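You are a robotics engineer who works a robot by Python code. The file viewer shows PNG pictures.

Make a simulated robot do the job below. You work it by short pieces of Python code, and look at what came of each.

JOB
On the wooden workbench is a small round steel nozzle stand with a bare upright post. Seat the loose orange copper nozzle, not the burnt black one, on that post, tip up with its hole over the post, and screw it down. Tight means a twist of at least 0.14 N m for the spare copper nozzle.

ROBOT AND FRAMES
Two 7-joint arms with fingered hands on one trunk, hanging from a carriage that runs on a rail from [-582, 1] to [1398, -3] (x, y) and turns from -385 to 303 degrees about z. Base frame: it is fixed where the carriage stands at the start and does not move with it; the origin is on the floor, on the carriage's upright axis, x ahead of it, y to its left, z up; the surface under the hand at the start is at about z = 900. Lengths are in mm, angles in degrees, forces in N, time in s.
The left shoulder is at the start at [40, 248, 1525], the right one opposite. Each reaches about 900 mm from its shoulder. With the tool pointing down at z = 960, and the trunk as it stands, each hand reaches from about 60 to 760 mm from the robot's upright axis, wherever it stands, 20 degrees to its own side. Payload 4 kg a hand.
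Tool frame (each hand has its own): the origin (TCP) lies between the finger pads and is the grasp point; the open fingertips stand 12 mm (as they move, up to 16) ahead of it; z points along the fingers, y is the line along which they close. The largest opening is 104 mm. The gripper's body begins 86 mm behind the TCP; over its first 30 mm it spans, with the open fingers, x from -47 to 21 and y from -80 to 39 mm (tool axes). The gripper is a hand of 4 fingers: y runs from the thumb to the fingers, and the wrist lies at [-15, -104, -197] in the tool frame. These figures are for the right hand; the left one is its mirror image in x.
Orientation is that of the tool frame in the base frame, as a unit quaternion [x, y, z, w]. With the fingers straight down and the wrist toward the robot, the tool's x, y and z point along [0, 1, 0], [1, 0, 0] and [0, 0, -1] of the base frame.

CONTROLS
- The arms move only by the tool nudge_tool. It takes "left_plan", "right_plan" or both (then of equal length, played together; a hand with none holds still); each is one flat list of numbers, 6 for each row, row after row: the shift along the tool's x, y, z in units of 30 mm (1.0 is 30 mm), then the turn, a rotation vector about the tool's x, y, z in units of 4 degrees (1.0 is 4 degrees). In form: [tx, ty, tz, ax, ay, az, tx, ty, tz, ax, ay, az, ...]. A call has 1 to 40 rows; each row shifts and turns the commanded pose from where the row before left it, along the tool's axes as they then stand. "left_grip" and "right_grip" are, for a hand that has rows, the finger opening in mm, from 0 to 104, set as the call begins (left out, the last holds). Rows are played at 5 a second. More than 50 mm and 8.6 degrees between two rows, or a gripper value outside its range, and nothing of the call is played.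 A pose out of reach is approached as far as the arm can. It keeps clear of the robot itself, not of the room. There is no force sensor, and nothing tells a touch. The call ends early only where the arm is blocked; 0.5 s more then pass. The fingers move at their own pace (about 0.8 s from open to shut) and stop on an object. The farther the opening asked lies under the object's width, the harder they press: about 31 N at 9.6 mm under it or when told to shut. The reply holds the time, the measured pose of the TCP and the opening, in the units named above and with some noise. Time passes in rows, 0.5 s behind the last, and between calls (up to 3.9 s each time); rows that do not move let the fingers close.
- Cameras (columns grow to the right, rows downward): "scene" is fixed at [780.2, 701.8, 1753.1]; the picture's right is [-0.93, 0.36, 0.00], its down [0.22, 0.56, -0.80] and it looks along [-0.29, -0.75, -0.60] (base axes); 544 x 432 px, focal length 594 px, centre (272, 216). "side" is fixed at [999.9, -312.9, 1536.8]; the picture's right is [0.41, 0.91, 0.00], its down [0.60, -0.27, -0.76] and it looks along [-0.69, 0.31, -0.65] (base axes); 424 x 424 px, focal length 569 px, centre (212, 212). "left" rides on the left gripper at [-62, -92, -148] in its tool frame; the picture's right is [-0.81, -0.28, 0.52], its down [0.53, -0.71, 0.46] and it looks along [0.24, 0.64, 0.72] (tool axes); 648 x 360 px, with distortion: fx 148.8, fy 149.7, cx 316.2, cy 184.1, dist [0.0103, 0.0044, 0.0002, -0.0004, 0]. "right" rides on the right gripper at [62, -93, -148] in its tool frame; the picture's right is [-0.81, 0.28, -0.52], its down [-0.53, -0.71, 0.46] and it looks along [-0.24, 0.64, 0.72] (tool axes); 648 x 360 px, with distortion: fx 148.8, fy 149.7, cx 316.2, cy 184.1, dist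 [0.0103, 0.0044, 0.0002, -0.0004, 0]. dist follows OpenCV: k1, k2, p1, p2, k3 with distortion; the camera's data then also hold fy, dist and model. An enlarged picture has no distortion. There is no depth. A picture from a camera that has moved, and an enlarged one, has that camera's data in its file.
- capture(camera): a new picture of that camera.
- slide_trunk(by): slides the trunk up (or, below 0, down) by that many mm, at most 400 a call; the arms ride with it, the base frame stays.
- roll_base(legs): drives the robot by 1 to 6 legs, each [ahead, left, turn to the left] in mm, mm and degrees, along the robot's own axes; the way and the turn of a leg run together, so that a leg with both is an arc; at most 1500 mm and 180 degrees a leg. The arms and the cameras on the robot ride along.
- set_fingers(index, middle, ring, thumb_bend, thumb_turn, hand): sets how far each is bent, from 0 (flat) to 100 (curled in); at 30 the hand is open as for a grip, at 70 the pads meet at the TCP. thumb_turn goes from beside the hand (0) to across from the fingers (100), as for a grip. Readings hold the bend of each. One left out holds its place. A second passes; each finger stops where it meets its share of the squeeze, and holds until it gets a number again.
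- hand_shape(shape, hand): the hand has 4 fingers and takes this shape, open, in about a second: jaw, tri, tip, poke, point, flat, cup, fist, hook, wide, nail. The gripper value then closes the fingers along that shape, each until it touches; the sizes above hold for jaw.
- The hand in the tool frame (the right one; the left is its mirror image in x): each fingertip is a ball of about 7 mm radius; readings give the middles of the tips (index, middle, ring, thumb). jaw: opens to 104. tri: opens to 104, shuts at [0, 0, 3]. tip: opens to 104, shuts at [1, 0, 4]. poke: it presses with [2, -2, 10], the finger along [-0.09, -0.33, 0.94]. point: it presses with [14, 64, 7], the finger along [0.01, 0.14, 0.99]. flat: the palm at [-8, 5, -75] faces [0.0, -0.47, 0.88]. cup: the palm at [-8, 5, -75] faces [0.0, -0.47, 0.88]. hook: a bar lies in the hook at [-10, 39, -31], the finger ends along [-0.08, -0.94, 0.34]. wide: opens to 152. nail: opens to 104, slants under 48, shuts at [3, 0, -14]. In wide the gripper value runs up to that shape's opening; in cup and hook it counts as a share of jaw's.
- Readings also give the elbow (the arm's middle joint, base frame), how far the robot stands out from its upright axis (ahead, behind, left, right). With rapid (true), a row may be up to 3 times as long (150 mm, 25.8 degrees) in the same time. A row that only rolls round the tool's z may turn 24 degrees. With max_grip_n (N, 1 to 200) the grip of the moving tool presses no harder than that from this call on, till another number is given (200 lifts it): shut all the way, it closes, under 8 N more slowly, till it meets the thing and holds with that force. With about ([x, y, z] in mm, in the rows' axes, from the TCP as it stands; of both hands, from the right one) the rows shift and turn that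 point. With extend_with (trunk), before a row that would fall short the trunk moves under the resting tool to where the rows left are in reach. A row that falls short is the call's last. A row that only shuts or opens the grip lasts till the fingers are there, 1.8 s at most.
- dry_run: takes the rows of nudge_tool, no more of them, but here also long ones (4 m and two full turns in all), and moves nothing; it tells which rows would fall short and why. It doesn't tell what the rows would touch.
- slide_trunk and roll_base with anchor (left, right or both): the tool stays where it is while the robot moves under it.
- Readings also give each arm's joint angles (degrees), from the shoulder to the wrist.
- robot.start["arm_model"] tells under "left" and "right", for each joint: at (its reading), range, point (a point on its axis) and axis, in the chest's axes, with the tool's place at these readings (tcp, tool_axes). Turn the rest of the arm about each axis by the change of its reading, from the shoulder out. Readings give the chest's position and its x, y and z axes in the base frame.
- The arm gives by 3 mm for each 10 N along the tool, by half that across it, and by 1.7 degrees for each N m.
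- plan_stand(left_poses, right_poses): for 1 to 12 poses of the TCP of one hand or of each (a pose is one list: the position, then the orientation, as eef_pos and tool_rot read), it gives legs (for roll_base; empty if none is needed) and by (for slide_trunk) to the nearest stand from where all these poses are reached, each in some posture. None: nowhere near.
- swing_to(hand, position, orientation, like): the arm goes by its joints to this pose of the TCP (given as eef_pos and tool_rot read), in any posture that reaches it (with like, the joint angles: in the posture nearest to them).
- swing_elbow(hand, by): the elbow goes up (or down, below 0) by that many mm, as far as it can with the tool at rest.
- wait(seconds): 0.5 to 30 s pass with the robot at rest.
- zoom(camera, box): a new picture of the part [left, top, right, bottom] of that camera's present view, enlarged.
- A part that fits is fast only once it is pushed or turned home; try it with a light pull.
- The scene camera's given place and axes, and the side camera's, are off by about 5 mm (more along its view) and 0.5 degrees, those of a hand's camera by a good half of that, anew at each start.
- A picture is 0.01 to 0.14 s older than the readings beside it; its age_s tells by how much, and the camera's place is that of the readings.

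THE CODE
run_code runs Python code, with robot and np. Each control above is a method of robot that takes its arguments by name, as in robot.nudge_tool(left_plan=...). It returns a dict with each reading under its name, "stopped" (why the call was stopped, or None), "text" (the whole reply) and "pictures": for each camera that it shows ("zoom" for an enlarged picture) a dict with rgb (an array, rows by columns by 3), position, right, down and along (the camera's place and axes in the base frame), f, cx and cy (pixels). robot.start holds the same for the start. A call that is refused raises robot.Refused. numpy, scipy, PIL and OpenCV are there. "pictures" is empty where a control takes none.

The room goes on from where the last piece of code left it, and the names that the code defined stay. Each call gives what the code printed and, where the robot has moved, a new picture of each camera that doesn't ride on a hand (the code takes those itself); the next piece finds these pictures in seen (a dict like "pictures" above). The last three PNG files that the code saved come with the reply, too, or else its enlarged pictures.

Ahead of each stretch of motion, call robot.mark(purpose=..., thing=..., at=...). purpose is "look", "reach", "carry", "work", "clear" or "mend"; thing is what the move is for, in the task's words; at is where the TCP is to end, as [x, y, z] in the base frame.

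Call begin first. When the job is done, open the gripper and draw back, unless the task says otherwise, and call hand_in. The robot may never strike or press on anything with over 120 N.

Request:
begin()

```text
The code runs in /workdir/runs/start0.
time: 0.0
left_eef_pos: [456.4, 53.6, 1146.0]
left_tool_rot: [0.707, 0.707, -0.001, 0.0]
left_gripper_width: 103.8
left_shape: jaw
left_bend: [30.0, 30.0, 30.0, 30.0, 97.0]
left_fingertips: [[-6.2, 58.1, 3.1], [11.3, 58.8, 4.7], [28.0, 60.0, 0.0], [0.7, -59.4, 2.0]]
left_joint angles: [8.9, 11.1, -38.1, 117.6, -9.1, -88.9, 38.8]
left_elbow: [114.9, 294.1, 1208.1]
right_eef_pos: [391.1, -240.9, 1207.6]
right_tool_rot: [0.707, 0.707, 0.0, 0.0]
right_gripper_width: 103.3
right_shape: jaw
right_bend: [30.0, 30.0, 30.0, 30.0, 97.0]
right_fingertips: [[5.8, 59.0, 2.4], [-10.7, 58.0, 4.1], [-27.8, 59.3, -0.2], [-0.1, -58.8, 1.9]]
right_joint angles: [-12.7, 19.2, -2.6, 143.0, 10.2, -91.3, 16.8]
right_elbow: [1.6, -351.4, 1219.1]
trunk travel left (down, up): [-647.0, 116.0]
robot x, y, heading: [-2.5, 1.5, -0.1]
stands out: [533.0, 94.0, 364.0, 420.0]
chest position: [-0.5, -0.1, 1524.9]
chest axes: [[1.0, 0.0, 0.0], [0.0, 1.0, 0.0], [0.0, 0.0, 1.0]]
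at 0 s; pictures: scene, side
```

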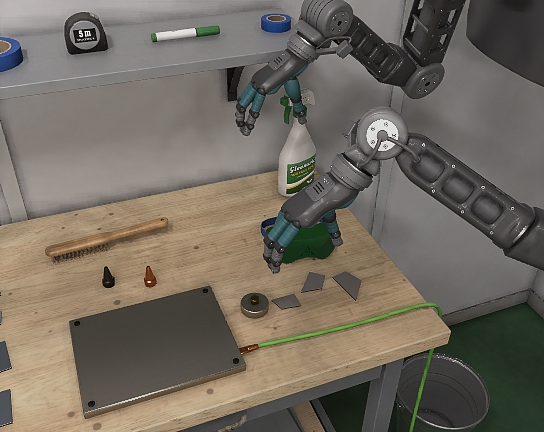

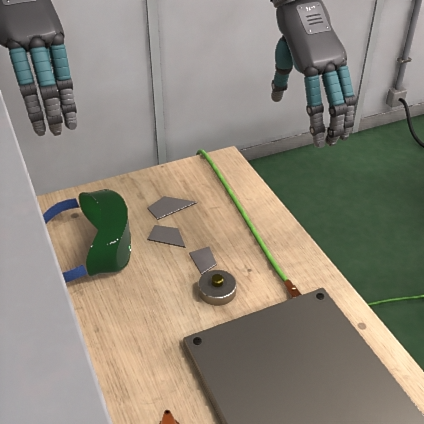

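```python
import json
print(robot.start.keys())
print(json.dumps(robot.start['arm_model'], default=str))
for k,v in robot.start['pictures'].items():
    print(k, {a:b for a,b in v.items() if a!='rgb'})
z1=robot.zoom(camera='scene', box=[225,275,295,330])
z2=robot.zoom(camera='scene', box=[95,250,165,305])
z3=robot.zoom(camera='side', box=[185,255,250,320])
for z in (z1,z2,z3):
    print({a:b for a,b in z['pictures']['zoom'].items() if a!='rgb'}, z['pictures']['zoom']['rgb'].shape)
```

```text
dict_keys(['stopped', 'text', 'time', 'left_eef_pos', 'left_tool_rot', 'left_gripper_width', 'left_shape', 'left_bend', 'left_fingertips', 'left_joint angles', 'left_elbow', 'right_eef_pos', 'right_tool_rot', 'right_gripper_width', 'right_shape', 'right_bend', 'right_fingertips', 'right_joint angles', 'right_elbow', 'trunk travel left (down, up)', 'robot x, y, heading', 'stands out', 'chest position', 'chest axes', 'pictures', 'arm_model'])
{"left": {"at": [8.88, 11.07, -38.15, 117.63, -9.09, -88.88, 38.76], "range": [[-66.0, 170.0], [-23.0, 147.0], [-147.0, 147.0], [2.0, 144.0], [-164.0, 164.0], [-115.0, 115.0], [-172.0, 172.0]], "point": [[40.0, 176.5, 0.0], [40.0, 248.3, 0.0], [54.8, 267.0, -94.4], [113.6, 291.9, -314.5], [200.5, 218.1, -289.8], [352.1, 68.4, -181.4], [385.2, 68.4, -225.3]], "axis": [[0.0, -1.0, 0.0], [0.988, 0.0, 0.1544], [-0.1516, -0.192, 0.9696], [-0.5869, -0.7718, -0.2446], [-0.6343, 0.6261, -0.4535], [-0.5001, -0.7797, -0.3769], [-0.6018, 0.0, 0.7986]], "slides": [false, false, false, false, false, false, false], "tcp": [456.5, 53.4, -378.7], "tool_axes": [[0.0001, 1.0, 0.0001], [1.0, -0.0001, 0.0], [0.0, 0.0001, -1.0]]}, "right": {"at": [-12.72, 19.21, -2.61, 143.0, 10.24, -91.32, 16.79], "range": [[-66.0, 170.0], [-23.0, 147.0], [-147.0, 147.0], [2.0, 144.0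], [-164.0, 164.0], [-115.0, 115.0], [-172.0, 172.0]], "point": [[40.0, -176.5, 0.0], [40.0, -248.3, 0.0], [19.8, -280.3, -89.6], [2.4, -353.7, -306.1], [106.8, -326.3, -262.0], [286.2, -257.3, -119.9], [319.3, -257.3, -163.8]], "axis": [[0.0, -1.0, 0.0], [-0.9755, 0.0, 0.2202], [-0.2079, -0.3291, -0.9211], [0.1168, -0.9433, 0.3106], [0.7505, 0.2887, 0.5945], [0.2307, -0.9574, 0.1738], [0.6019, 0.0, -0.7986]], "slides": [false, false, false, false, false, false, false], "tcp": [390.7, -242.3, -317.1], "tool_axes": [[0.0, 1.0, 0.0001], [1.0, 0.0, 0.0001], [0.0001, 0.0001, -1.0]]}}
scene {'position': array([ 780.2,  701.8, 1753.1]), 'right': array([-0.9322,  0.362 ,  0.    ]), 'down': array([ 0.2163,  0.557 , -0.8019]), 'along': array([-0.2903, -0.7475, -0.5975]), 'f': 593.5, 'cx': 272.0, 'cy': 216.0, 'age_s': 0.095}
right {'position': array([ 298.6, -181.2, 1355.5]), 'right': array([ 0.2735, -0.8109,  0.5173]), 'down': array([-0.7134, -0.5318, -0.4564]), 'along': array([ 0.6451, -0.2443, -0.7239]), 'f': 148.8, 'cx': 316.2, 'cy': 184.1, 'fy': 149.7, 'dist': array([ 0.0103,  0.0044,  0.0002, -0.0004,  0.    ]), 'model': 'radial', 'age_s': 0.042}
left {'position': array([ 362.4,   -8.2, 1294.6]), 'right': array([-0.2749, -0.8101, -0.5178]), 'down': array([-0.7112,  0.5337, -0.4575]), 'along': array([ 0.647 ,  0.2425, -0.7229]), 'f': 148.8, 'cx': 316.2, 'cy': 184.1, 'fy': 149.7, 'dist': array([ 0.0103,  0.0044,  0.0002, -0.0004,  0.    ]), 'model': 'radial', 'age_s': 0.034}
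side {'position': array([ 999.9, -312.9, 1536.8]), 'right': array([0.4102, 0.912 , 0.    ]), 'down': array([ 0.5965, -0.2683, -0.7565]), 'along': array([-0.6899,  0.3103, -0.654 ]), 'f': 568.6, 'cx': 212.0, 'cy': 212.0, 'age_s': 0.067}
{'position': array([ 780.2,  701.8, 1753.1]), 'right': array([-0.9322,  0.362 ,  0.    ]), 'down': array([ 0.2163,  0.557 , -0.8019]), 'along': array([-0.2903, -0.7475, -0.5975]), 'f': 4612.0, 'cx': 365.3, 'cy': -456.2, 'age_s': 0.095} (432, 544, 3)
{'position': array([ 780.2,  701.8, 1753.1]), 'right': array([-0.9322,  0.362 ,  0.    ]), 'down': array([ 0.2163,  0.557 , -0.8019]), 'along': array([-0.2903, -0.7475, -0.5975]), 'f': 4612.0, 'cx': 1375.5, 'cy': -261.9, 'age_s': 0.095} (432, 544, 3)
{'position': array([ 999.9, -312.9, 1536.8]), 'right': array([0.4102, 0.912 , 0.    ]), 'down': array([ 0.5965, -0.2683, -0.7565]), 'along': array([-0.6899,  0.3103, -0.654 ]), 'f': 3709.2, 'cx': 176.1, 'cy': -280.5, 'age_s': 0.067} (424, 424, 3)
at 0 s; pictures: 002_zoom.png, 003_zoom.png, 004_zoom.png
```

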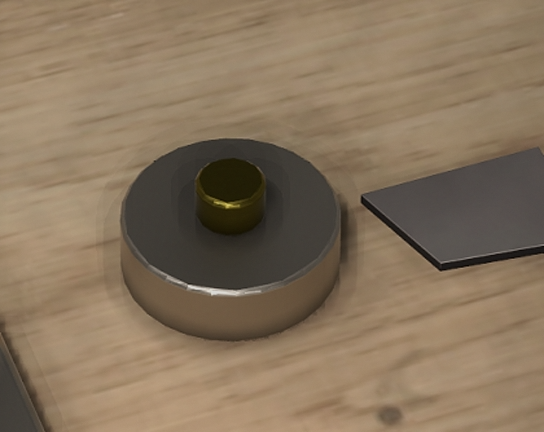

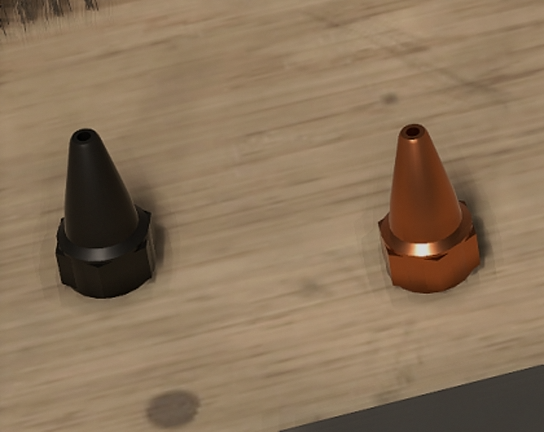

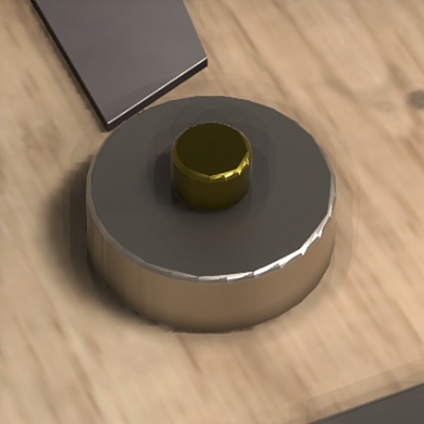

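```python
from PIL import Image
import cv2
def cam(p): return {a:b for a,b in p.items() if a!='rgb'}
def save(p,name,scale=1):
    im=Image.fromarray(p['rgb'])
    if scale!=1: im=im.resize((im.width*scale,im.height*scale),Image.LANCZOS)
    im.save(name)
z4=robot.zoom(camera='side', box=[140,374,190,424])
cl=robot.capture(camera='left'); cr=robot.capture(camera='right')
save(z4['pictures']['zoom'],'a.png'); save(cl['pictures']['left'],'l.png',2); save(cr['pictures']['right'],'r.png',2)
print(cam(z4['pictures']['zoom']))
print(cl['text'])
```

```text
{'position': array([ 999.9, -312.9, 1536.8]), 'right': array([0.4102, 0.912 , 0.    ]), 'down': array([ 0.5965, -0.2683, -0.7565]), 'along': array([-0.6899,  0.3103, -0.654 ]), 'f': 4821.9, 'cx': 610.6, 'cy': -1373.8, 'age_s': 0.067}
taken
at 0 s; pictures: a.png, l.png, r.png
```

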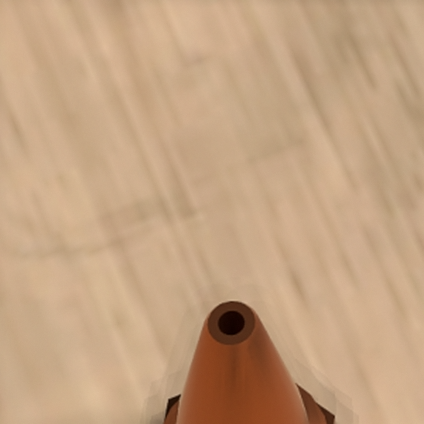

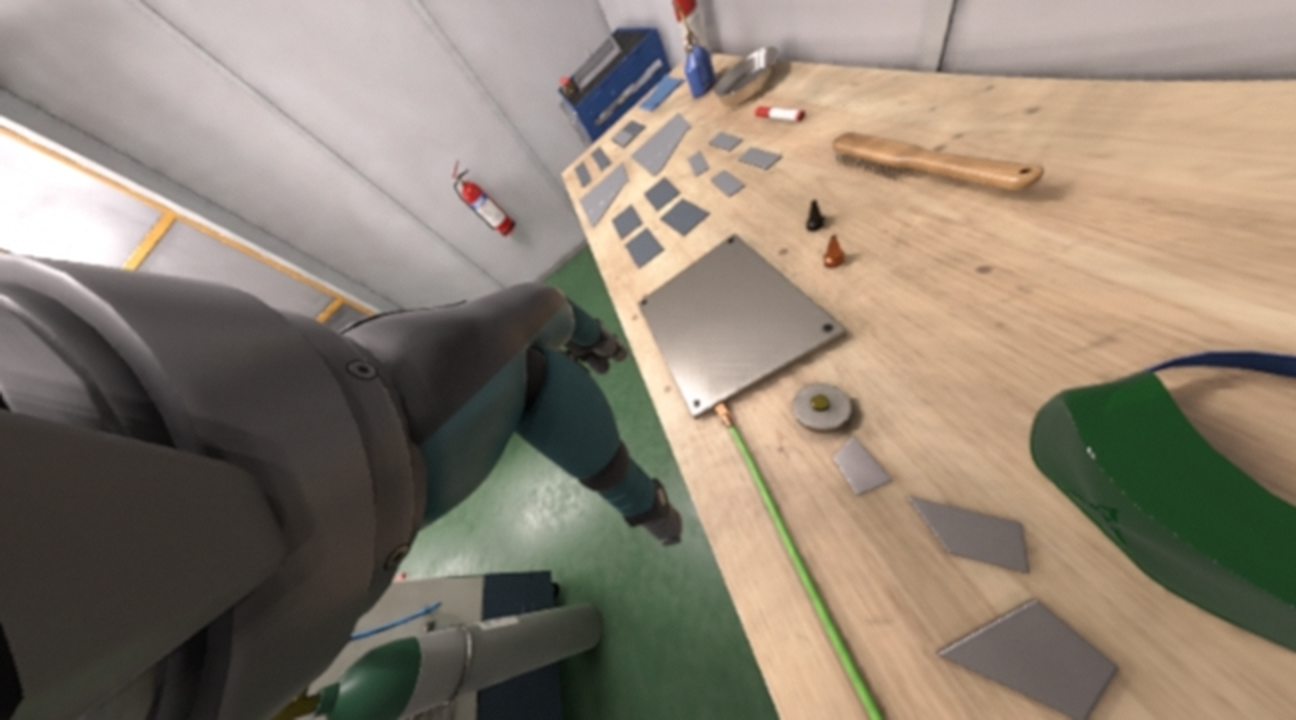

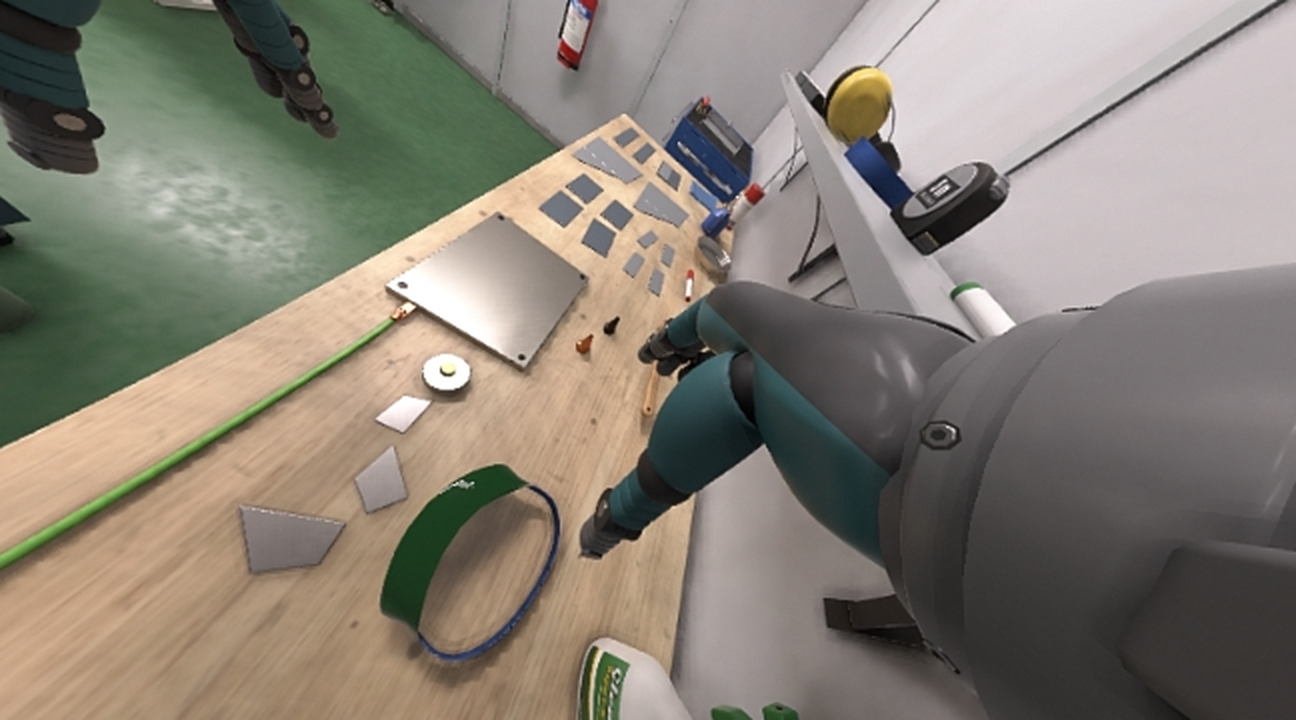

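```python
zl1=robot.zoom(camera='left', box=[375,180,447,220])['pictures']['zoom']
zl2=robot.zoom(camera='left', box=[380,100,452,140])['pictures']['zoom']
zr1=robot.zoom(camera='right', box=[188,166,260,206])['pictures']['zoom']
zr2=robot.zoom(camera='right', box=[260,148,332,188])['pictures']['zoom']
for z in (zl1,zl2,zr1,zr2): print(cam(z), z['rgb'].shape)
Image.fromarray(np.vstack([zl1['rgb'],zl2['rgb']])).save('a.png')
Image.fromarray(np.vstack([zr1['rgb'],zr2['rgb']])).save('b.png')
```

```text
{'position': array([ 362.4,   -8.2, 1294.6]), 'right': array([-0.2749, -0.8101, -0.5178]), 'down': array([-0.7112,  0.5337, -0.4575]), 'along': array([ 0.647 ,  0.2425, -0.7229]), 'f': 1347.2, 'cx': -528.1, 'cy': 37.0, 'age_s': 0.034} (359, 648, 3)
{'position': array([ 362.4,   -8.2, 1294.6]), 'right': array([-0.2749, -0.8101, -0.5178]), 'down': array([-0.7112,  0.5337, -0.4575]), 'along': array([ 0.647 ,  0.2425, -0.7229]), 'f': 1341.8, 'cx': -567.4, 'cy': 749.6, 'age_s': 0.034} (359, 648, 3)
{'position': array([ 298.6, -181.2, 1355.5]), 'right': array([ 0.2735, -0.8109,  0.5173]), 'down': array([-0.7134, -0.5318, -0.4564]), 'along': array([ 0.6451, -0.2443, -0.7239]), 'f': 1347.2, 'cx': 1151.9, 'cy': 162.8, 'age_s': 0.042} (359, 648, 3)
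{'position': array([ 298.6, -181.2, 1355.5]), 'right': array([ 0.2735, -0.8109,  0.5173]), 'down': array([-0.7134, -0.5318, -0.4564]), 'along': array([ 0.6451, -0.2443, -0.7239]), 'f': 1341.2, 'cx': 505.2, 'cy': 323.7, 'age_s': 0.042} (359, 648, 3)
at 0 s; pictures: a.png, b.png
```

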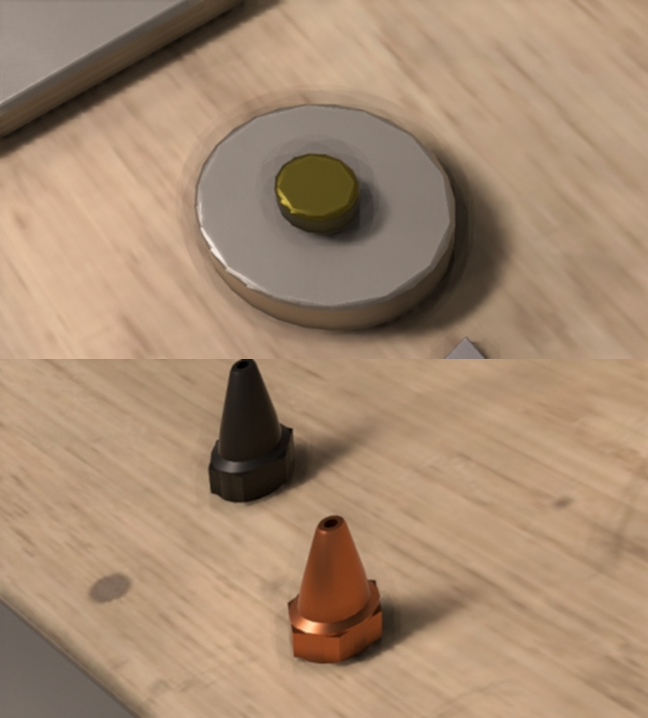

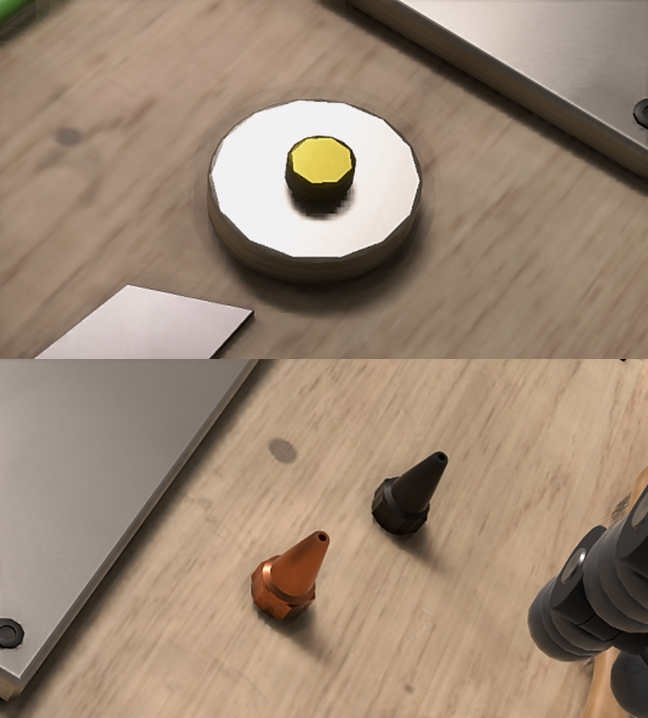

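```python
def ray(p,u,v):
    d=p['along']+p['right']*(u-p['cx'])/p['f']+p['down']*(v-p['cy'])/p.get('fy',p['f'])
    return np.array(p['position'],float), d/np.linalg.norm(d)
def proj(p,X):
    X=np.atleast_2d(X)-p['position']
    z=X@p['along']
    return np.c_[p['cx']+p['f']*(X@p['right'])/z, p['cy']+p.get('fy',p['f'])*(X@p['down'])/z]
def tri(obs):
    A=np.zeros((3,3));b=np.zeros(3);R=[]
    for p,u,v in obs:
        o,d=ray(p,u,v);M=np.eye(3)-np.outer(d,d);A+=M;b+=M@o;R.append((o,M))
    X=np.linalg.solve(A,b)
    return X,[np.round(M@(o-X),1) for o,M in R]
def onz(p,u,v,z):
    o,d=ray(p,u,v);return o+d*(z-o[2])/d[2]
Z1,Z2,Z3,Z4=[z['pictures']['zoom'] for z in (z1,z2,z3,z4)]
post_obs=[(Z1,230,180),(Z3,212,150),(zl1,317,185),(zr1,321,160)]
tip_obs=[(Z2,412,131),(Z4,231.5,322.5),(zl2,331,164),(zr2,322,178)]
print(tri(post_obs));print(tri(tip_obs))
print(tri(post_obs[2:]));print(tri(tip_obs[2:]))
print(tri(post_obs[:2]));print(tri(tip_obs[:2]))
print(tri([(Z2,83,135),(zl2,243,5),(zr2,441,98)]))
```

```text
(array([499.14328418, -79.47117138, 931.67313293]), [array([11.5, -6.6,  2.5]), array([-1.2,  1. ,  1.4]), array([-4.9,  2.4, -2.2]), array([-5.4,  3.2, -1.7])])
(array([ 677.43809858, -223.8582765 ,  949.28061132]), [array([10.2, -5.2,  4.8]), array([-3.4,  2.7,  2.3]), array([-4.1,  1.4, -4.5]), array([-2.8,  1.1, -2.6])])
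(array([493.33700199, -76.64026009, 931.367882  ]), [array([ 0.2, -0. ,  0.1]), array([-0.2,  0. , -0.1])])
(array([ 674.63736717, -222.81786062,  945.03596564]), [array([-0.8,  0. , -0.8]), array([ 0.8, -0. ,  0.8])])
(array([509.68570393, -81.62331477, 941.83498679]), [array([ 2.8,  1. , -1.9]), array([-2.8, -1. ,  1.9])])
(array([ 684.91111685, -222.04959091,  962.90242674]), [array([ 3.5,  1.2, -1.8]), array([-3.5, -1.2,  1.8])])
(array([ 763.22805986, -256.63762022,  943.97271731]), [array([ 4.4, -5.8,  6.8]), array([-3. ,  1.8, -4.6]), array([-1.4,  4. , -2.3])])
at 0 s; pictures: none, as the robot has not moved
```

```python
import time
def fullproj(name,X):
    p=robot.start['pictures'][name]
    return proj(p,X)
SIZE={'scene':(544,432),'side':(424,424),'left':(648,360),'right':(648,360)}
def zoom_at(name,X,mag=6,base=None):
    p=base or robot.start['pictures'][name]
    u,v=proj(p,X)[0]; W,H=SIZE[name]
    w,h=W/mag,H/mag
    l=min(max(u-w/2,0),W-w); t=min(max(v-h/2,0),H-h)
    return robot.zoom(camera=name,box=[float(l),float(t),float(l+w),float(t+h)])['pictures']['zoom']
def ortho(p,x0,x1,y0,y1,z,res):
    xs=np.arange(x0,x1,res); ys=np.arange(y1,y0,-res)
    XX,YY=np.meshgrid(xs,ys)
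    uv=proj(p,np.c_[XX.ravel(),YY.ravel(),np.full(XX.size,z)])
    return cv2.remap(p['rgb'],(uv[:,0]-.5).reshape(XX.shape).astype(np.float32),(uv[:,1]-.5).reshape(XX.shape).astype(np.float32),cv2.INTER_LINEAR)
t=time.time()
O={}
for n,m in (('scene',2),('side',1.5),('left',2.2),('right',2.2)):
    p=zoom_at(n,[530,-100,900],m); O[n]=p
ims=[ortho(O[n],280,800,-330,100,900,0.8) for n in ('scene','side','left','right')]
Image.fromarray(np.vstack([np.hstack(ims[:2]),np.hstack(ims[2:])])).save('a.png')
print(time.time()-t)
```

```text
4.235742568969727
at 0 s; pictures: a.png
```

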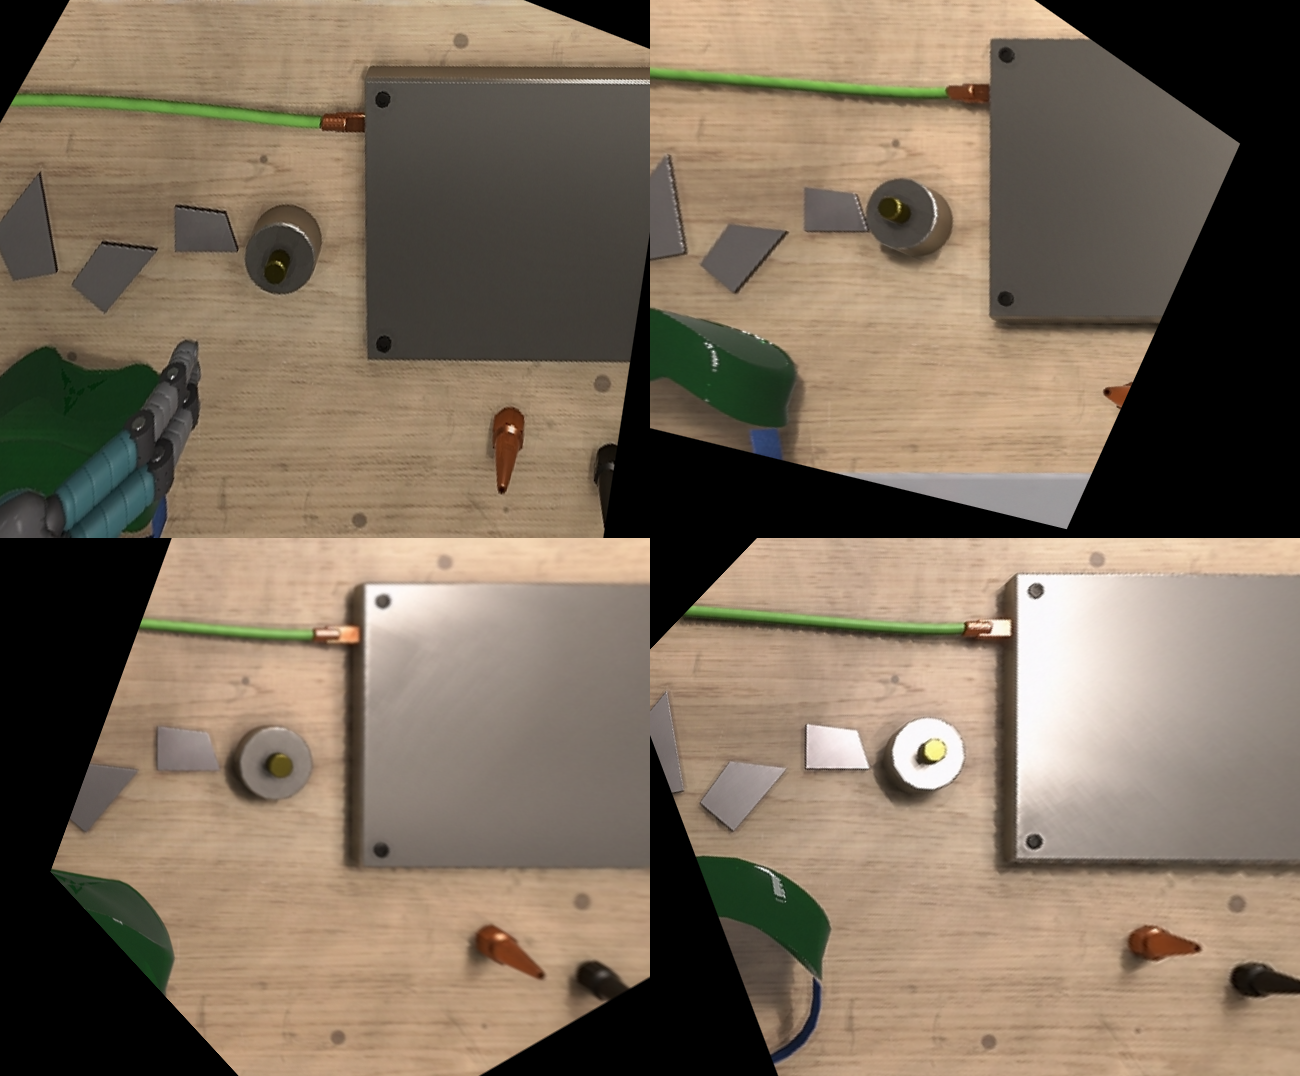

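```python
from scipy.optimize import least_squares
from scipy.spatial.transform import Rotation as Rot
off={'scene':(0,0),'side':(650,0),'left':(0,538),'right':(650,538)}
T={'scene':dict(kA=(461,41),kB=(264,159),kC=(602,384),kD=(359,520),s1=(383,99),s2=(384,344),a1=(175,208),a2=(175,251),a3=(237,251),b1=(156,249),b2=(105,311),b3=(73,285)),
'side':dict(kB=(890,144),s1=(1006,55),s2=(1006,299),a1=(805,188),a2=(805,230),a3=(866,230),b1=(787,231),b2=(735,291),b3=(701,264)),
'left':dict(kA=(445,562),kB=(245,680),kC=(582,902),kD=(338,1037),s1=(383,601),s2=(381,850),a1=(158,727),a2=(157,770),a3=(219,770),b1=(137,770),b2=(86,831)),
'right':dict(kA=(1097,559),kB=(895,679),kC=(1237,904),kD=(988,1042),s1=(1036,591),s2=(1034,842),a1=(807,724),a2=(806,768),a3=(869,768),b1=(785,768),b2=(733,830),b3=(701,803))}
OBS=[]  # cam name, pic, point name, u, v, sigma(mm)
for n,d in T.items():
    for k,(px,py) in d.items():
        X=[280+.8*(px-off[n][0]-.5),100-.8*(py-off[n][1]-.5),900]
        u,v=proj(O[n],X)[0]; OBS.append((n,O[n],k,u,v,0.6))
for n,(p,u,v) in zip(('scene','side','left','right'),post_obs): OBS.append((n,p,'post',u,v,0.3))
for n,(p,u,v) in zip(('scene','side','left','right'),tip_obs): OBS.append((n,p,'tip',u,v,0.3))
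for n,p,u,v in (('scene',Z2,83,135),('left',zl2,243,5),('right',zr2,441,98)): OBS.append((n,p,'btip',u,v,0.3))
def corr(p,c):
    # c: shift and turn in the camera's own axes
    A=np.c_[p['right'],p['down'],p['along']]
    U,_,Vt=np.linalg.svd(A);A=U@Vt
    A2=A@Rot.from_rotvec(np.radians(c[3:])).as_matrix()
    q=dict(p);q['position']=p['position']+A@c[:3];q['right'],q['down'],q['along']=A2.T
    return q
CN=['scene','side','left','right']
SIG={'scene':[4,4,7,.4,.4,.4],'side':[4,4,7,.4,.4,.4],'left':[2.3,2.3,4,.25,.25,.25],'right':[2.3,2.3,4,.25,.25,.25]}
def bundle(OBS,known={},extra=None):
    names=sorted({o[2] for o in OBS}-set(known))
    X0=[tri([(o[1],o[3],o[4]) for o in OBS if o[2]==k])[0] for k in names]
    def unpack(x):
        C={n:x[6*i:6*i+6] for i,n in enumerate(CN)}
        P={k:x[25+3*i:28+3*i] for i,k in enumerate(names)};P.update(known)
        return C,x[24],P
    def f(x):
        C,zt,P=unpack(x);r=[]
        for n,p,k,u,v,s in OBS:
            q=corr(p,C[n]);d=(P[k]-q['position'])@q['along']
            r+=list((proj(q,P[k])[0]-[u,v])*d/q['f']/s)
        for n in CN: r+=list(C[n]/SIG[n])
        for k in names:
            if k[0]=='k': r.append((P[k][2]-zt)/.1)
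        r.append((zt-900)/3)
        if extra: r+=extra(C,zt,P)
        return np.array(r)
    s=least_squares(f,np.r_[np.zeros(24),900,np.ravel(X0)])
    return unpack(s.x),s
(C,zt,P),s=bundle(OBS)
np.set_printoptions(precision=2,suppress=True,linewidth=160)
print(C,zt);print(P);print(np.sqrt(np.mean(s.fun**2)),np.abs(s.fun).max())
```

```text
{'scene': array([ 1.14,  1.18, -2.64, -0.08,  0.77, -0.32]), 'side': array([-0.54, -4.91, -4.57, -0.31, -0.08,  0.2 ]), 'left': array([ 0.22, -0.23,  0.12,  0.09,  0.22, -0.19]), 'right': array([-0.54,  0.62,  6.32,  0.01, -0.04, -0.15])} 901.2041125756214
{'a1': array([405.79, -52.82, 903.13]), 'a2': array([405.27, -86.99, 902.89]), 'a3': array([454.6 , -86.97, 903.06]), 'b1': array([389.24, -87.  , 901.26]), 'b2': array([ 348.45, -135.6 ,  902.14]), 'b3': array([ 323.06, -114.36,  903.14]), 'btip': array([ 751.36, -251.45,  948.66]), 'kA': array([634.54,  78.45, 901.2 ]), 'kB': array([475.14, -16.42, 901.22]), 'kC': array([ 745.15, -193.08,  901.21]), 'kD': array([ 550.3 , -301.77,  901.19]), 'post': array([494.36, -79.17, 929.94]), 's1': array([576.23,  44.93, 917.17]), 's2': array([ 575.43, -145.79,  917.06]), 'tip': array([ 671.43, -223.18,  948.22])}
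0.6066031693964086 3.222742141880996
at 0 s; pictures: none, as the robot has not moved
```

```python
def crop(p,X,half_mm,out=640):
    u,v=proj(p,X)[0]; d=(np.array(X)-p['position'])@p['along']; h=half_mm*p['f']/d
    s=out/(2*h)
    M=np.array([[s,0,-(u-h)*s+.5*s-.5],[0,s,-(v-h)*s+.5*s-.5]])
    q=dict(p);q['rgb']=cv2.warpAffine(p['rgb'],M,(out,out),flags=cv2.INTER_CUBIC)
    q['f']=p['f']*s;q['cx']=(p['cx']-(u-h))*s;q['cy']=(p['cy']-(v-h))*s
    q.pop('fy',None)
    return q
def gam(im,g=0.7): return (255*(im/255.)**g).astype(np.uint8)
def draw(q,pts,col=(0,255,255),closed=True,im=None):
    uv=proj(q,np.array(pts))
    cv2.polylines(q['rgb'] if im is None else im,[np.round((uv-.5)*16).astype(np.int32)],closed,col,1,cv2.LINE_AA,4)
def circ(c,r,n=48,a0=0,R=np.eye(3)):
    a=np.radians(a0)+np.arange(n)*2*np.pi/n
    return np.array(c)+np.c_[r*np.cos(a),r*np.sin(a),0*a]@R.T
N0=np.array([671.4,-223.2,901.2])
V=[crop(corr(p,C[n]),N0+[0,0,20],32) for n,p in (('scene',Z2),('left',zl2),('right',zr2),('side',Z4))]
ims=[gam(v['rgb']) for v in V]
Image.fromarray(np.vstack([np.hstack(ims[:2]),np.hstack(ims[2:])])).save('a.png')
```

```text
at 0 s; pictures: a.png
```

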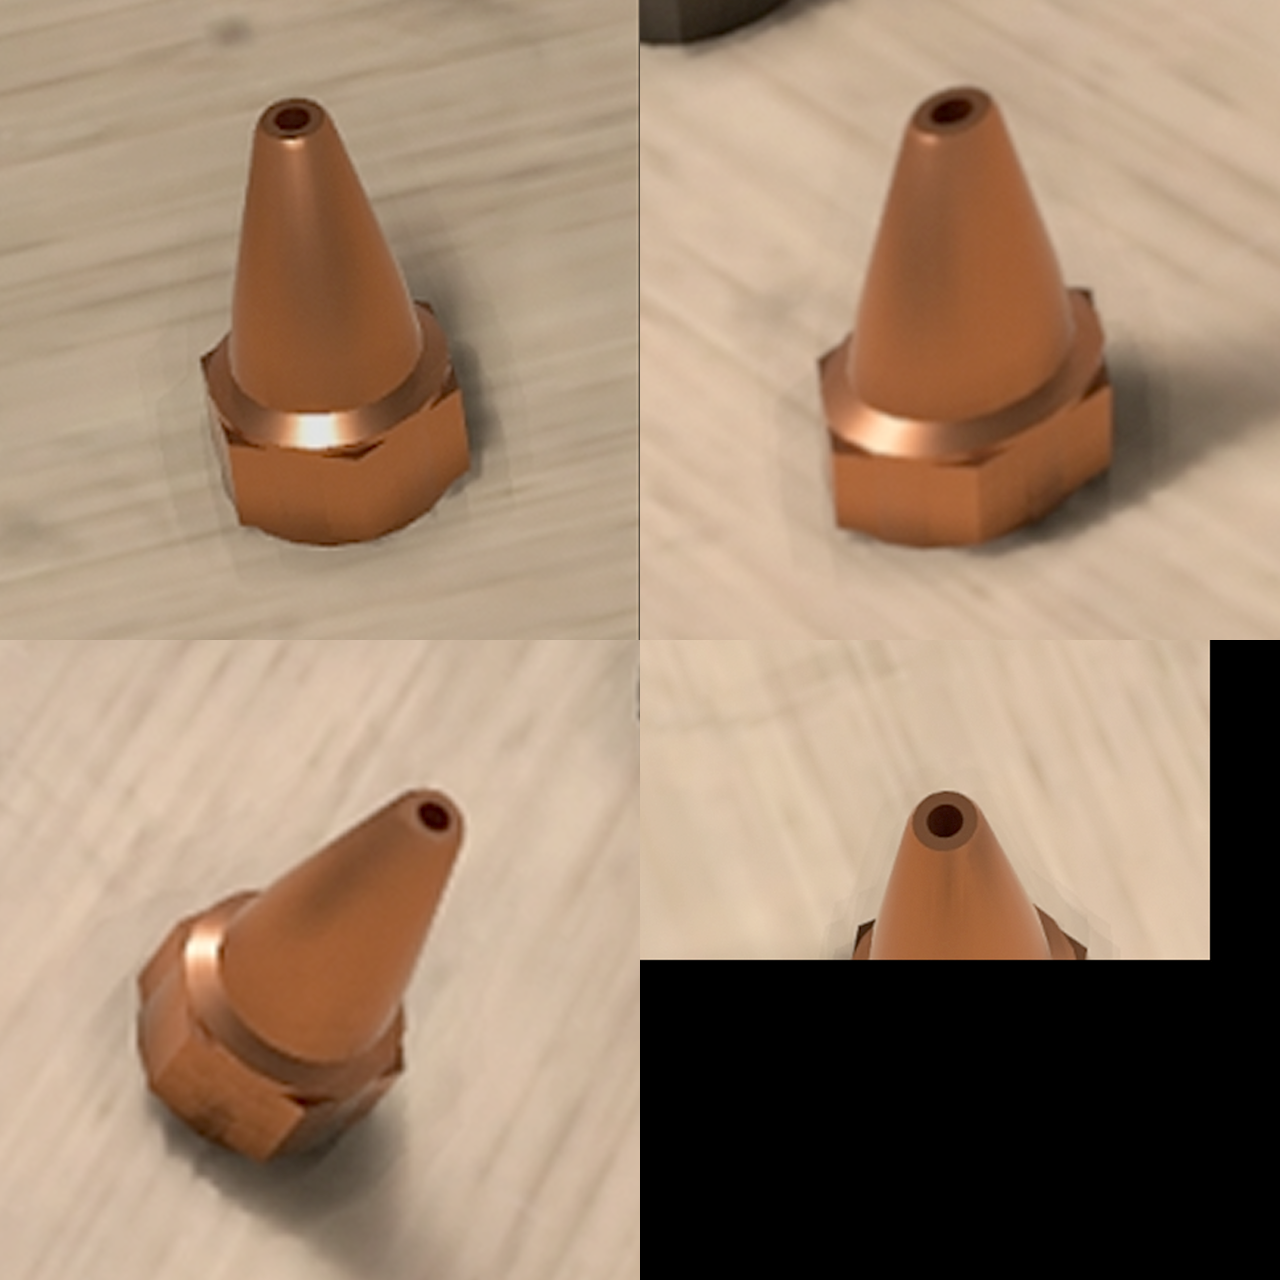

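```python
top={0:[(201,359),(226,440),(358,459),(462,389),(431,301)],1:[(179,361),(192,451),(340,464),(471,387),(451,288)],2:[(306,463),(405,428),(180,368)]}
for i,L in top.items():
    for u,v in L:
        X=onz(V[i],u,v,912.5)-N0
        print(i,X,round(np.hypot(*X[:2]),1),round(np.degrees(np.arctan2(X[1],X[0])),1))
for i,L in {0:[(241,523),(470,466)],1:[(197,526),(338,541),(471,459)],2:[(266,520)]}.items():
    for u,v in L:
        X=onz(V[i],u,v,902.5)-N0
        print('b',i,X,round(np.hypot(*X[:2]),1),round(np.degrees(np.arctan2(X[1],X[0])),1))
PO=P['post'].copy()
W=[crop(corr(p,C[n]),PO+[0,0,-12],36) for n,p in (('scene',Z1),('left',zl1),('right',zr1),('side',Z3))]
for w in W:
    w['rgb']=gam(w['rgb'])
    draw(w,circ(PO,8));draw(w,circ([*PO[:2],919],8.7));draw(w,circ([*PO[:2],919],27.5));draw(w,circ([*PO[:2],901.2],28))
ims=[w['rgb'] for w in W]
Image.fromarray(np.vstack([np.hstack(ims[:2]),np.hstack(ims[2:])])).save('a.png')
```

```text
0 [11.26 -8.25 11.3 ] 14.0 -36.2
0 [11.39  4.38 11.3 ] 12.2 21.0
0 [-0.28 11.79 11.3 ] 11.8 91.4
0 [-12.22   5.43  11.3 ] 13.4 156.0
0 [-12.21  -8.5   11.3 ] 14.9 -145.1
1 [12.79  5.96 11.3 ] 14.1 25.0
1 [ 1.72 12.47 11.3 ] 12.6 82.2
1 [-9.97  5.46 11.3 ] 11.4 151.3
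1 [-10.59  -7.47  11.3 ] 13.0 -144.8
1 [  1.47 -14.42  11.3 ] 14.5 -84.2
2 [-9.37 -6.66 11.3 ] 11.5 -144.6
2 [  1.58 -13.66  11.3 ] 13.8 -83.4
2 [-7.89  8.83 11.3 ] 11.8 131.8
b 0 [11.37  5.92  1.3 ] 12.8 27.5
b 0 [-11.87   5.92   1.3 ] 13.3 153.5
b 1 [ 1.01 12.95  1.3 ] 13.0 85.5
b 1 [-10.42   6.24   1.3 ] 12.1 149.1
b 1 [-10.58  -7.46   1.3 ] 12.9 -144.8
b 2 [-10.29  -7.03   1.3 ] 12.5 -145.7
at 0 s; pictures: a.png
```

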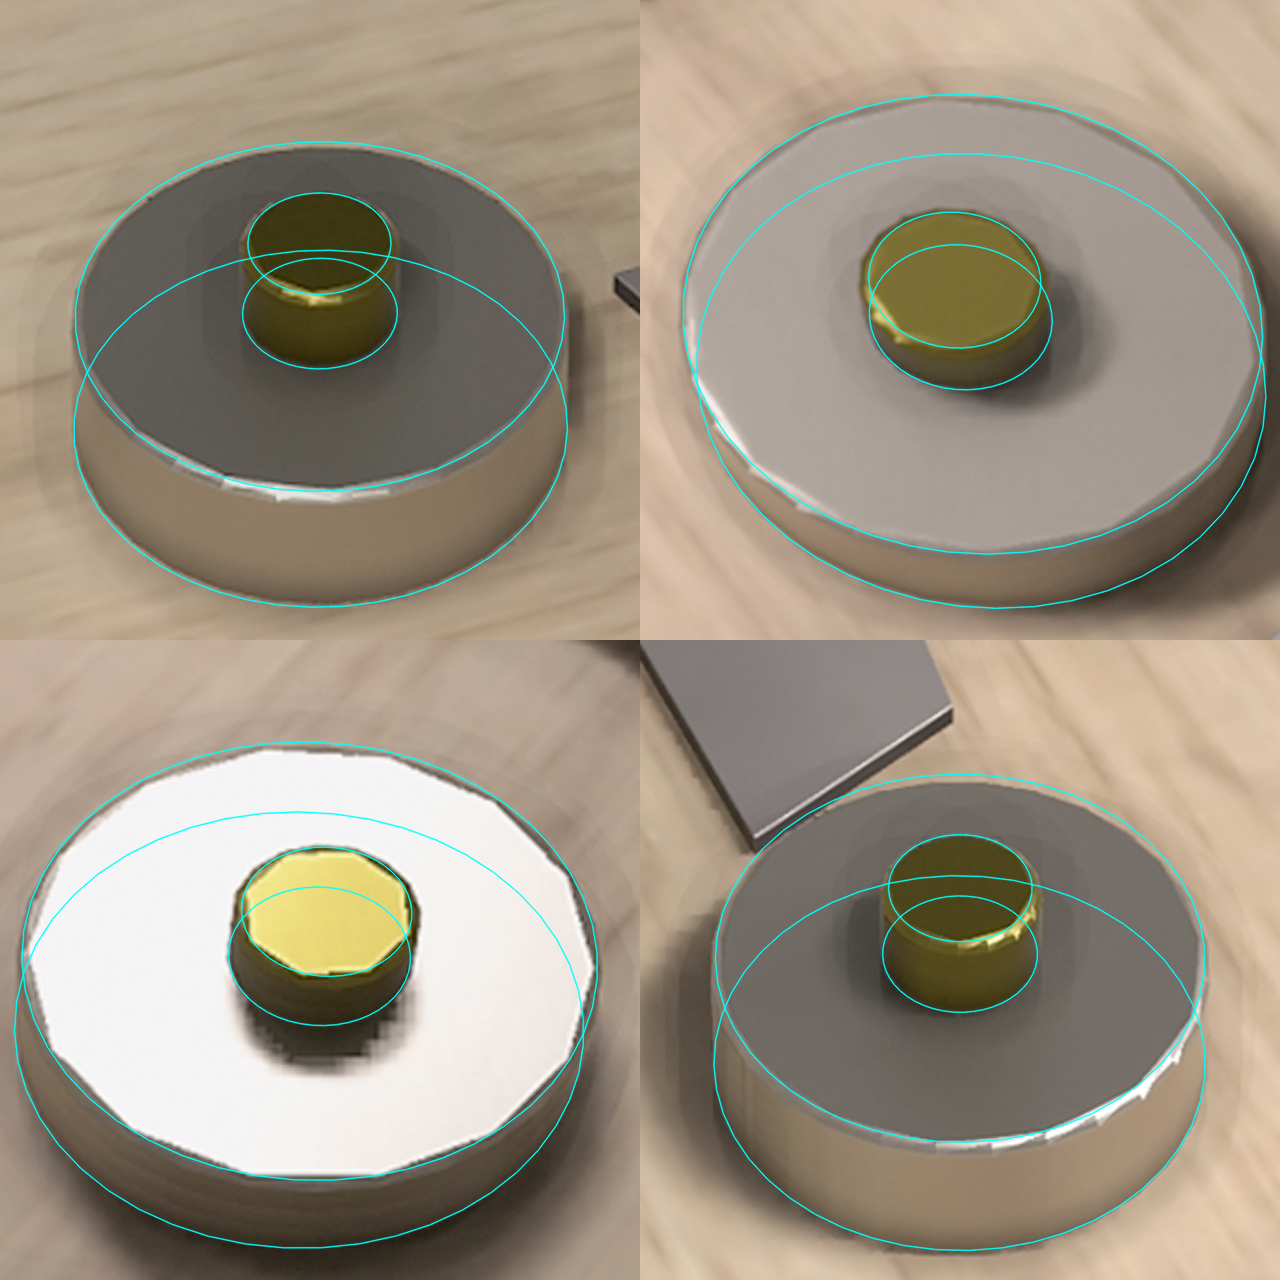

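```python
AM=robot.start['arm_model']
def fk(hand,q,chest=np.array([0,0,1525.])):
    m=AM[hand];R=np.eye(3);t=np.zeros(3);pts=[]
    for i in range(7):
        a=np.array(m['axis'][i]);a=a/np.linalg.norm(a);p=np.array(m['point'][i])
        pts.append(R@p+t+chest)
        Ri=Rot.from_rotvec(a*np.radians(q[i]-m['at'][i])).as_matrix()
        t=R@(p-Ri@p)+t;R=R@Ri
    return R@np.array(m['tcp'])+t+chest, R@np.array(m['tool_axes']).T, np.array(pts)
R0=np.array([[0,1,0],[1,0,0],[0,0,-1.]]).T
def Rdown(psi): # psi: heading of the tool's y in the base frame (deg, ccw from above)
    return Rot.from_euler('z',psi,degrees=True).as_matrix()@R0
def ik(hand,X,R,q0,chest=np.array([0,0,1525.]),w=0.02,margin=3):
    rg=np.array(AM[hand]['range'])
    def f(q):
        p,Rq,_=fk(hand,q,chest)
        return np.r_[p-X,np.degrees(Rot.from_matrix(Rq@R.T).as_rotvec())*3,w*(q-q0)]
    s=least_squares(f,np.clip(q0,rg[:,0]+margin+.01,rg[:,1]-margin-.01),bounds=(rg[:,0]+margin,rg[:,1]-margin))
    return s.x,np.linalg.norm(s.fun[:6])
for hand in ('right','left'):
  for cx in (0,100,):
    ch=np.array([cx,0,1525.])
    print(hand,cx)
    qs,e=ik(hand,np.array([494,-79,930.]),Rdown(0),np.array(AM[hand]['at']),ch)
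    for sgn in (1,-1):
        q=qs.copy()
        for psi in range(0,sgn*241,sgn*10):
            q,e=ik(hand,np.array([494,-79,930.]),Rdown(psi),q,ch)
            if psi%30==0 or e>1: print('  ',psi,np.round(q),round(e,1),np.round(fk(hand,q,ch)[2][3]))
            if e>1:break
    for psi in (-60,0,60,120):
        q,e=ik(hand,np.array([671,-223,912.]),Rdown(psi),qs,ch);print('  nozzle',psi,np.round(q),round(e,1),np.round(fk(hand,q,ch)[2][3]))
save(robot.capture(camera='scene')['pictures']['scene'],'a.png',2)
save(robot.capture(camera='side')['pictures']['side'],'b.png',2)
```

```text
right 0
   0 [  1.  -1. -23.  82. -19. -50.  31.] 0.0 [  72. -229. 1201.]
   30 [  8.  14. -34.  81.  16. -44.   0.] 0.0 [ 111. -309. 1213.]
   60 [ 19.  20. -43.  73.  52. -45. -41.] 0.0 [ 162. -340. 1237.]
   90 [ 28.  16. -45.  59.  70. -60. -79.] 0.0 [ 210. -319. 1256.]
   120 [  40.    7.  -49.   38.   75.  -76. -110.] 0.0 [ 263. -267. 1288.]
   140 [  50.   -5.  -53.   11.   73.  -81. -135.] 2.7 [ 299. -194. 1335.]
   0 [  1.  -1. -23.  82. -19. -50.  31.] 0.0 [  72. -229. 1201.]
   -30 [  2. -13. -18.  75. -44. -60.  62.] 0.0 [  78. -166. 1212.]
   -60 [ 10. -20. -14.  62. -55. -75.  91.] 0.0 [ 120. -130. 1232.]
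   -90 [ 25. -20. -17.  42. -43. -91. 122.] 0.0 [ 192. -129. 1263.]
   -120 [ 46. -20. -32.  11.  -6. -91. 154.] 5.5 [ 273. -122. 1336.]
  nozzle -60 [ 48.  -6. -23.  10. -30. -49.  99.] 23.7 [ 297. -203. 1330.]
  nozzle 0 [ 38.   3. -15.  28.   7. -28.   9.] 0.0 [ 262. -257. 1287.]
  nozzle 60 [ 48.   4.  11.  10.  39. -44. -95.] 34.5 [ 302. -275. 1332.]
  nozzle 120 [  52.    4.   -4.   10.   36.  -64. -136.] 85.9 [ 313. -266. 1348.]
right 100
   0 [-15.   2. -26.  97. -25. -50.  35.] 0.0 [  81. -248. 1204.]
   30 [ -6.  21. -37.  97.   7. -44.  10.] 0.0 [ 135. -346. 1214.]
   60 [ 10.  32. -51.  93.  43. -40. -24.] 0.0 [ 208. -400. 1245.]
   90 [ 20.  31. -56.  83.  70. -51. -64.] 0.0 [ 257. -393. 1257.]
   120 [ 29.  25. -61.  72.  79. -68. -93.] 0.0 [ 302. -360. 1265.]
   150 [  37.   17.  -68.   60.   79.  -83. -117.] 0.0 [ 341. -316. 1278.]
   180 [  43.   10.  -77.   52.   75.  -93. -139.] 0.0 [ 366. -273. 1291.]
   210 [  46.    5.  -87.   51.   68.  -98. -159.] 0.0 [ 376. -247. 1300.]
   240 [  65.   -1. -128.   60.   90.  -83. -169.] 4.7 [ 426. -216. 1372.]
   0 [-15.   2. -26.  97. -25. -50.  35.] 0.0 [  81. -248. 1204.]
   -30 [-16. -12. -21.  91. -50. -59.  62.] 0.0 [  80. -169. 1215.]
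   -60 [-10. -20. -19.  81. -60. -76.  90.] 0.0 [ 116. -128. 1223.]
   -90 [  1. -20. -20.  70. -52. -95. 117.] 0.0 [ 176. -128. 1224.]
   -120 [  12.  -20.  -17.   59.  -37. -107.  144.] 0.0 [ 232. -129. 1236.]
   -150 [  19.  -20.   -9.   52.  -23. -111.  169.] 0.5 [ 267. -133. 1248.]
   -160 [  18.  -20.   -3.   56.  -21. -112.  169.] 18.0 [ 261. -136. 1244.]
  nozzle -60 [ 21.  -5. -12.  52. -39. -67.  86.] 0.0 [ 284. -214. 1235.]
  nozzle 0 [ 13.  12. -19.  68.   4. -41.  20.] 0.0 [ 238. -306. 1220.]
  nozzle 60 [ 26.   8.  -1.  45.  47. -60. -81.] 0.1 [ 309. -291. 1250.]
  nozzle 120 [  49.    4.    5.   10.   28.  -76. -136.] 31.7 [ 404. -272. 1336.]
left 0
   0 [ 17.  -8. -48.  61. -24. -56.  60.] 0.0 [ 154.  179. 1228.]
   30 [ 21. -19. -44.  45. -37. -69.  89.] 0.0 [ 169.  120. 1255.]
   50 [ 43. -20. -89.  30.  15. -78. 122.] 5.1 [ 241.  108. 1310.]
   0 [ 17.  -8. -48.  61. -24. -56.  60.] 0.0 [ 154.  179. 1228.]
   -30 [ 23.   2. -56.  65.   4. -43.  27.] 0.0 [ 181.  233. 1232.]
   -60 [ 33.   6. -66.  59.  45. -36. -17.] 0.0 [ 228.  255. 1259.]
   -90 [ 39.  -1. -62.  41.  74. -49. -71.] 0.0 [ 255.  215. 1282.]
   -110 [  48.  -16.  -57.   11.   82.  -59. -104.] 3.0 [ 280.  137. 1335.]
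  nozzle -60 [ 51. -20. -89.  14.  86. -10. -35.] 115.8 [ 268.  108. 1338.]
  nozzle 0 [ 49. -20. -90.  20.   7. -27.  88.] 116.7 [ 262.  108. 1331.]
  nozzle 60 [ 50. -20. -90.  24.  21. -49. 128.] 159.1 [ 267.  108. 1337.]
  nozzle 120 [ 54. -20. -90.  23.  54. -57. 169.] 196.5 [ 279.  108. 1353.]
left 100
   0 [  5.  -2. -54.  78. -30. -63.  64.] 0.0 [ 184.  212. 1204.]
   30 [  5. -14. -49.  67. -43. -77.  89.] 0.0 [ 185.  150. 1218.]
   60 [ 17. -20. -55.  49. -30. -93. 120.] 0.0 [ 243.  114. 1247.]
   80 [ 39. -20. -89.  38.  24. -97. 151.] 4.4 [ 324.  108. 1295.]
   0 [  5.  -2. -54.  78. -30. -63.  64.] 0.0 [ 184.  212. 1204.]
   -30 [ 12.   9. -61.  83.  -7. -50.  38.] 0.0 [ 223.  273. 1211.]
   -60 [ 27.  16. -74.  80.  28. -38.   6.] 0.0 [ 293.  310. 1244.]
   -90 [ 37.  14. -81.  71.  69. -39. -45.] 0.0 [ 338.  299. 1271.]
   -120 [ 41.   5. -79.  55.  86. -57. -85.] 0.0 [ 358.  249. 1282.]
   -150 [  46.   -9.  -81.   32.   89.  -75. -117.] 0.0 [ 370.  165. 1309.]
   -170 [  49.  -20.  -89.   15.   91.  -81. -137.] 6.4 [ 362.  108. 1332.]
  nozzle -60 [ 47. -20. -90.  19.  75. -14. -25.] 57.5 [ 356.  108. 1324.]
  nozzle 0 [ 44. -20. -90.  27.   5. -36.  89.] 66.4 [ 345.  108. 1314.]
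  nozzle 60 [ 46. -20. -90.  31.  19. -59. 132.] 117.2 [ 352.  108. 1321.]
  nozzle 120 [ 50. -20. -84.  28.  49. -66. 169.] 153.9 [ 366.  109. 1337.]
at 0 s; pictures: a.png, b.png
```

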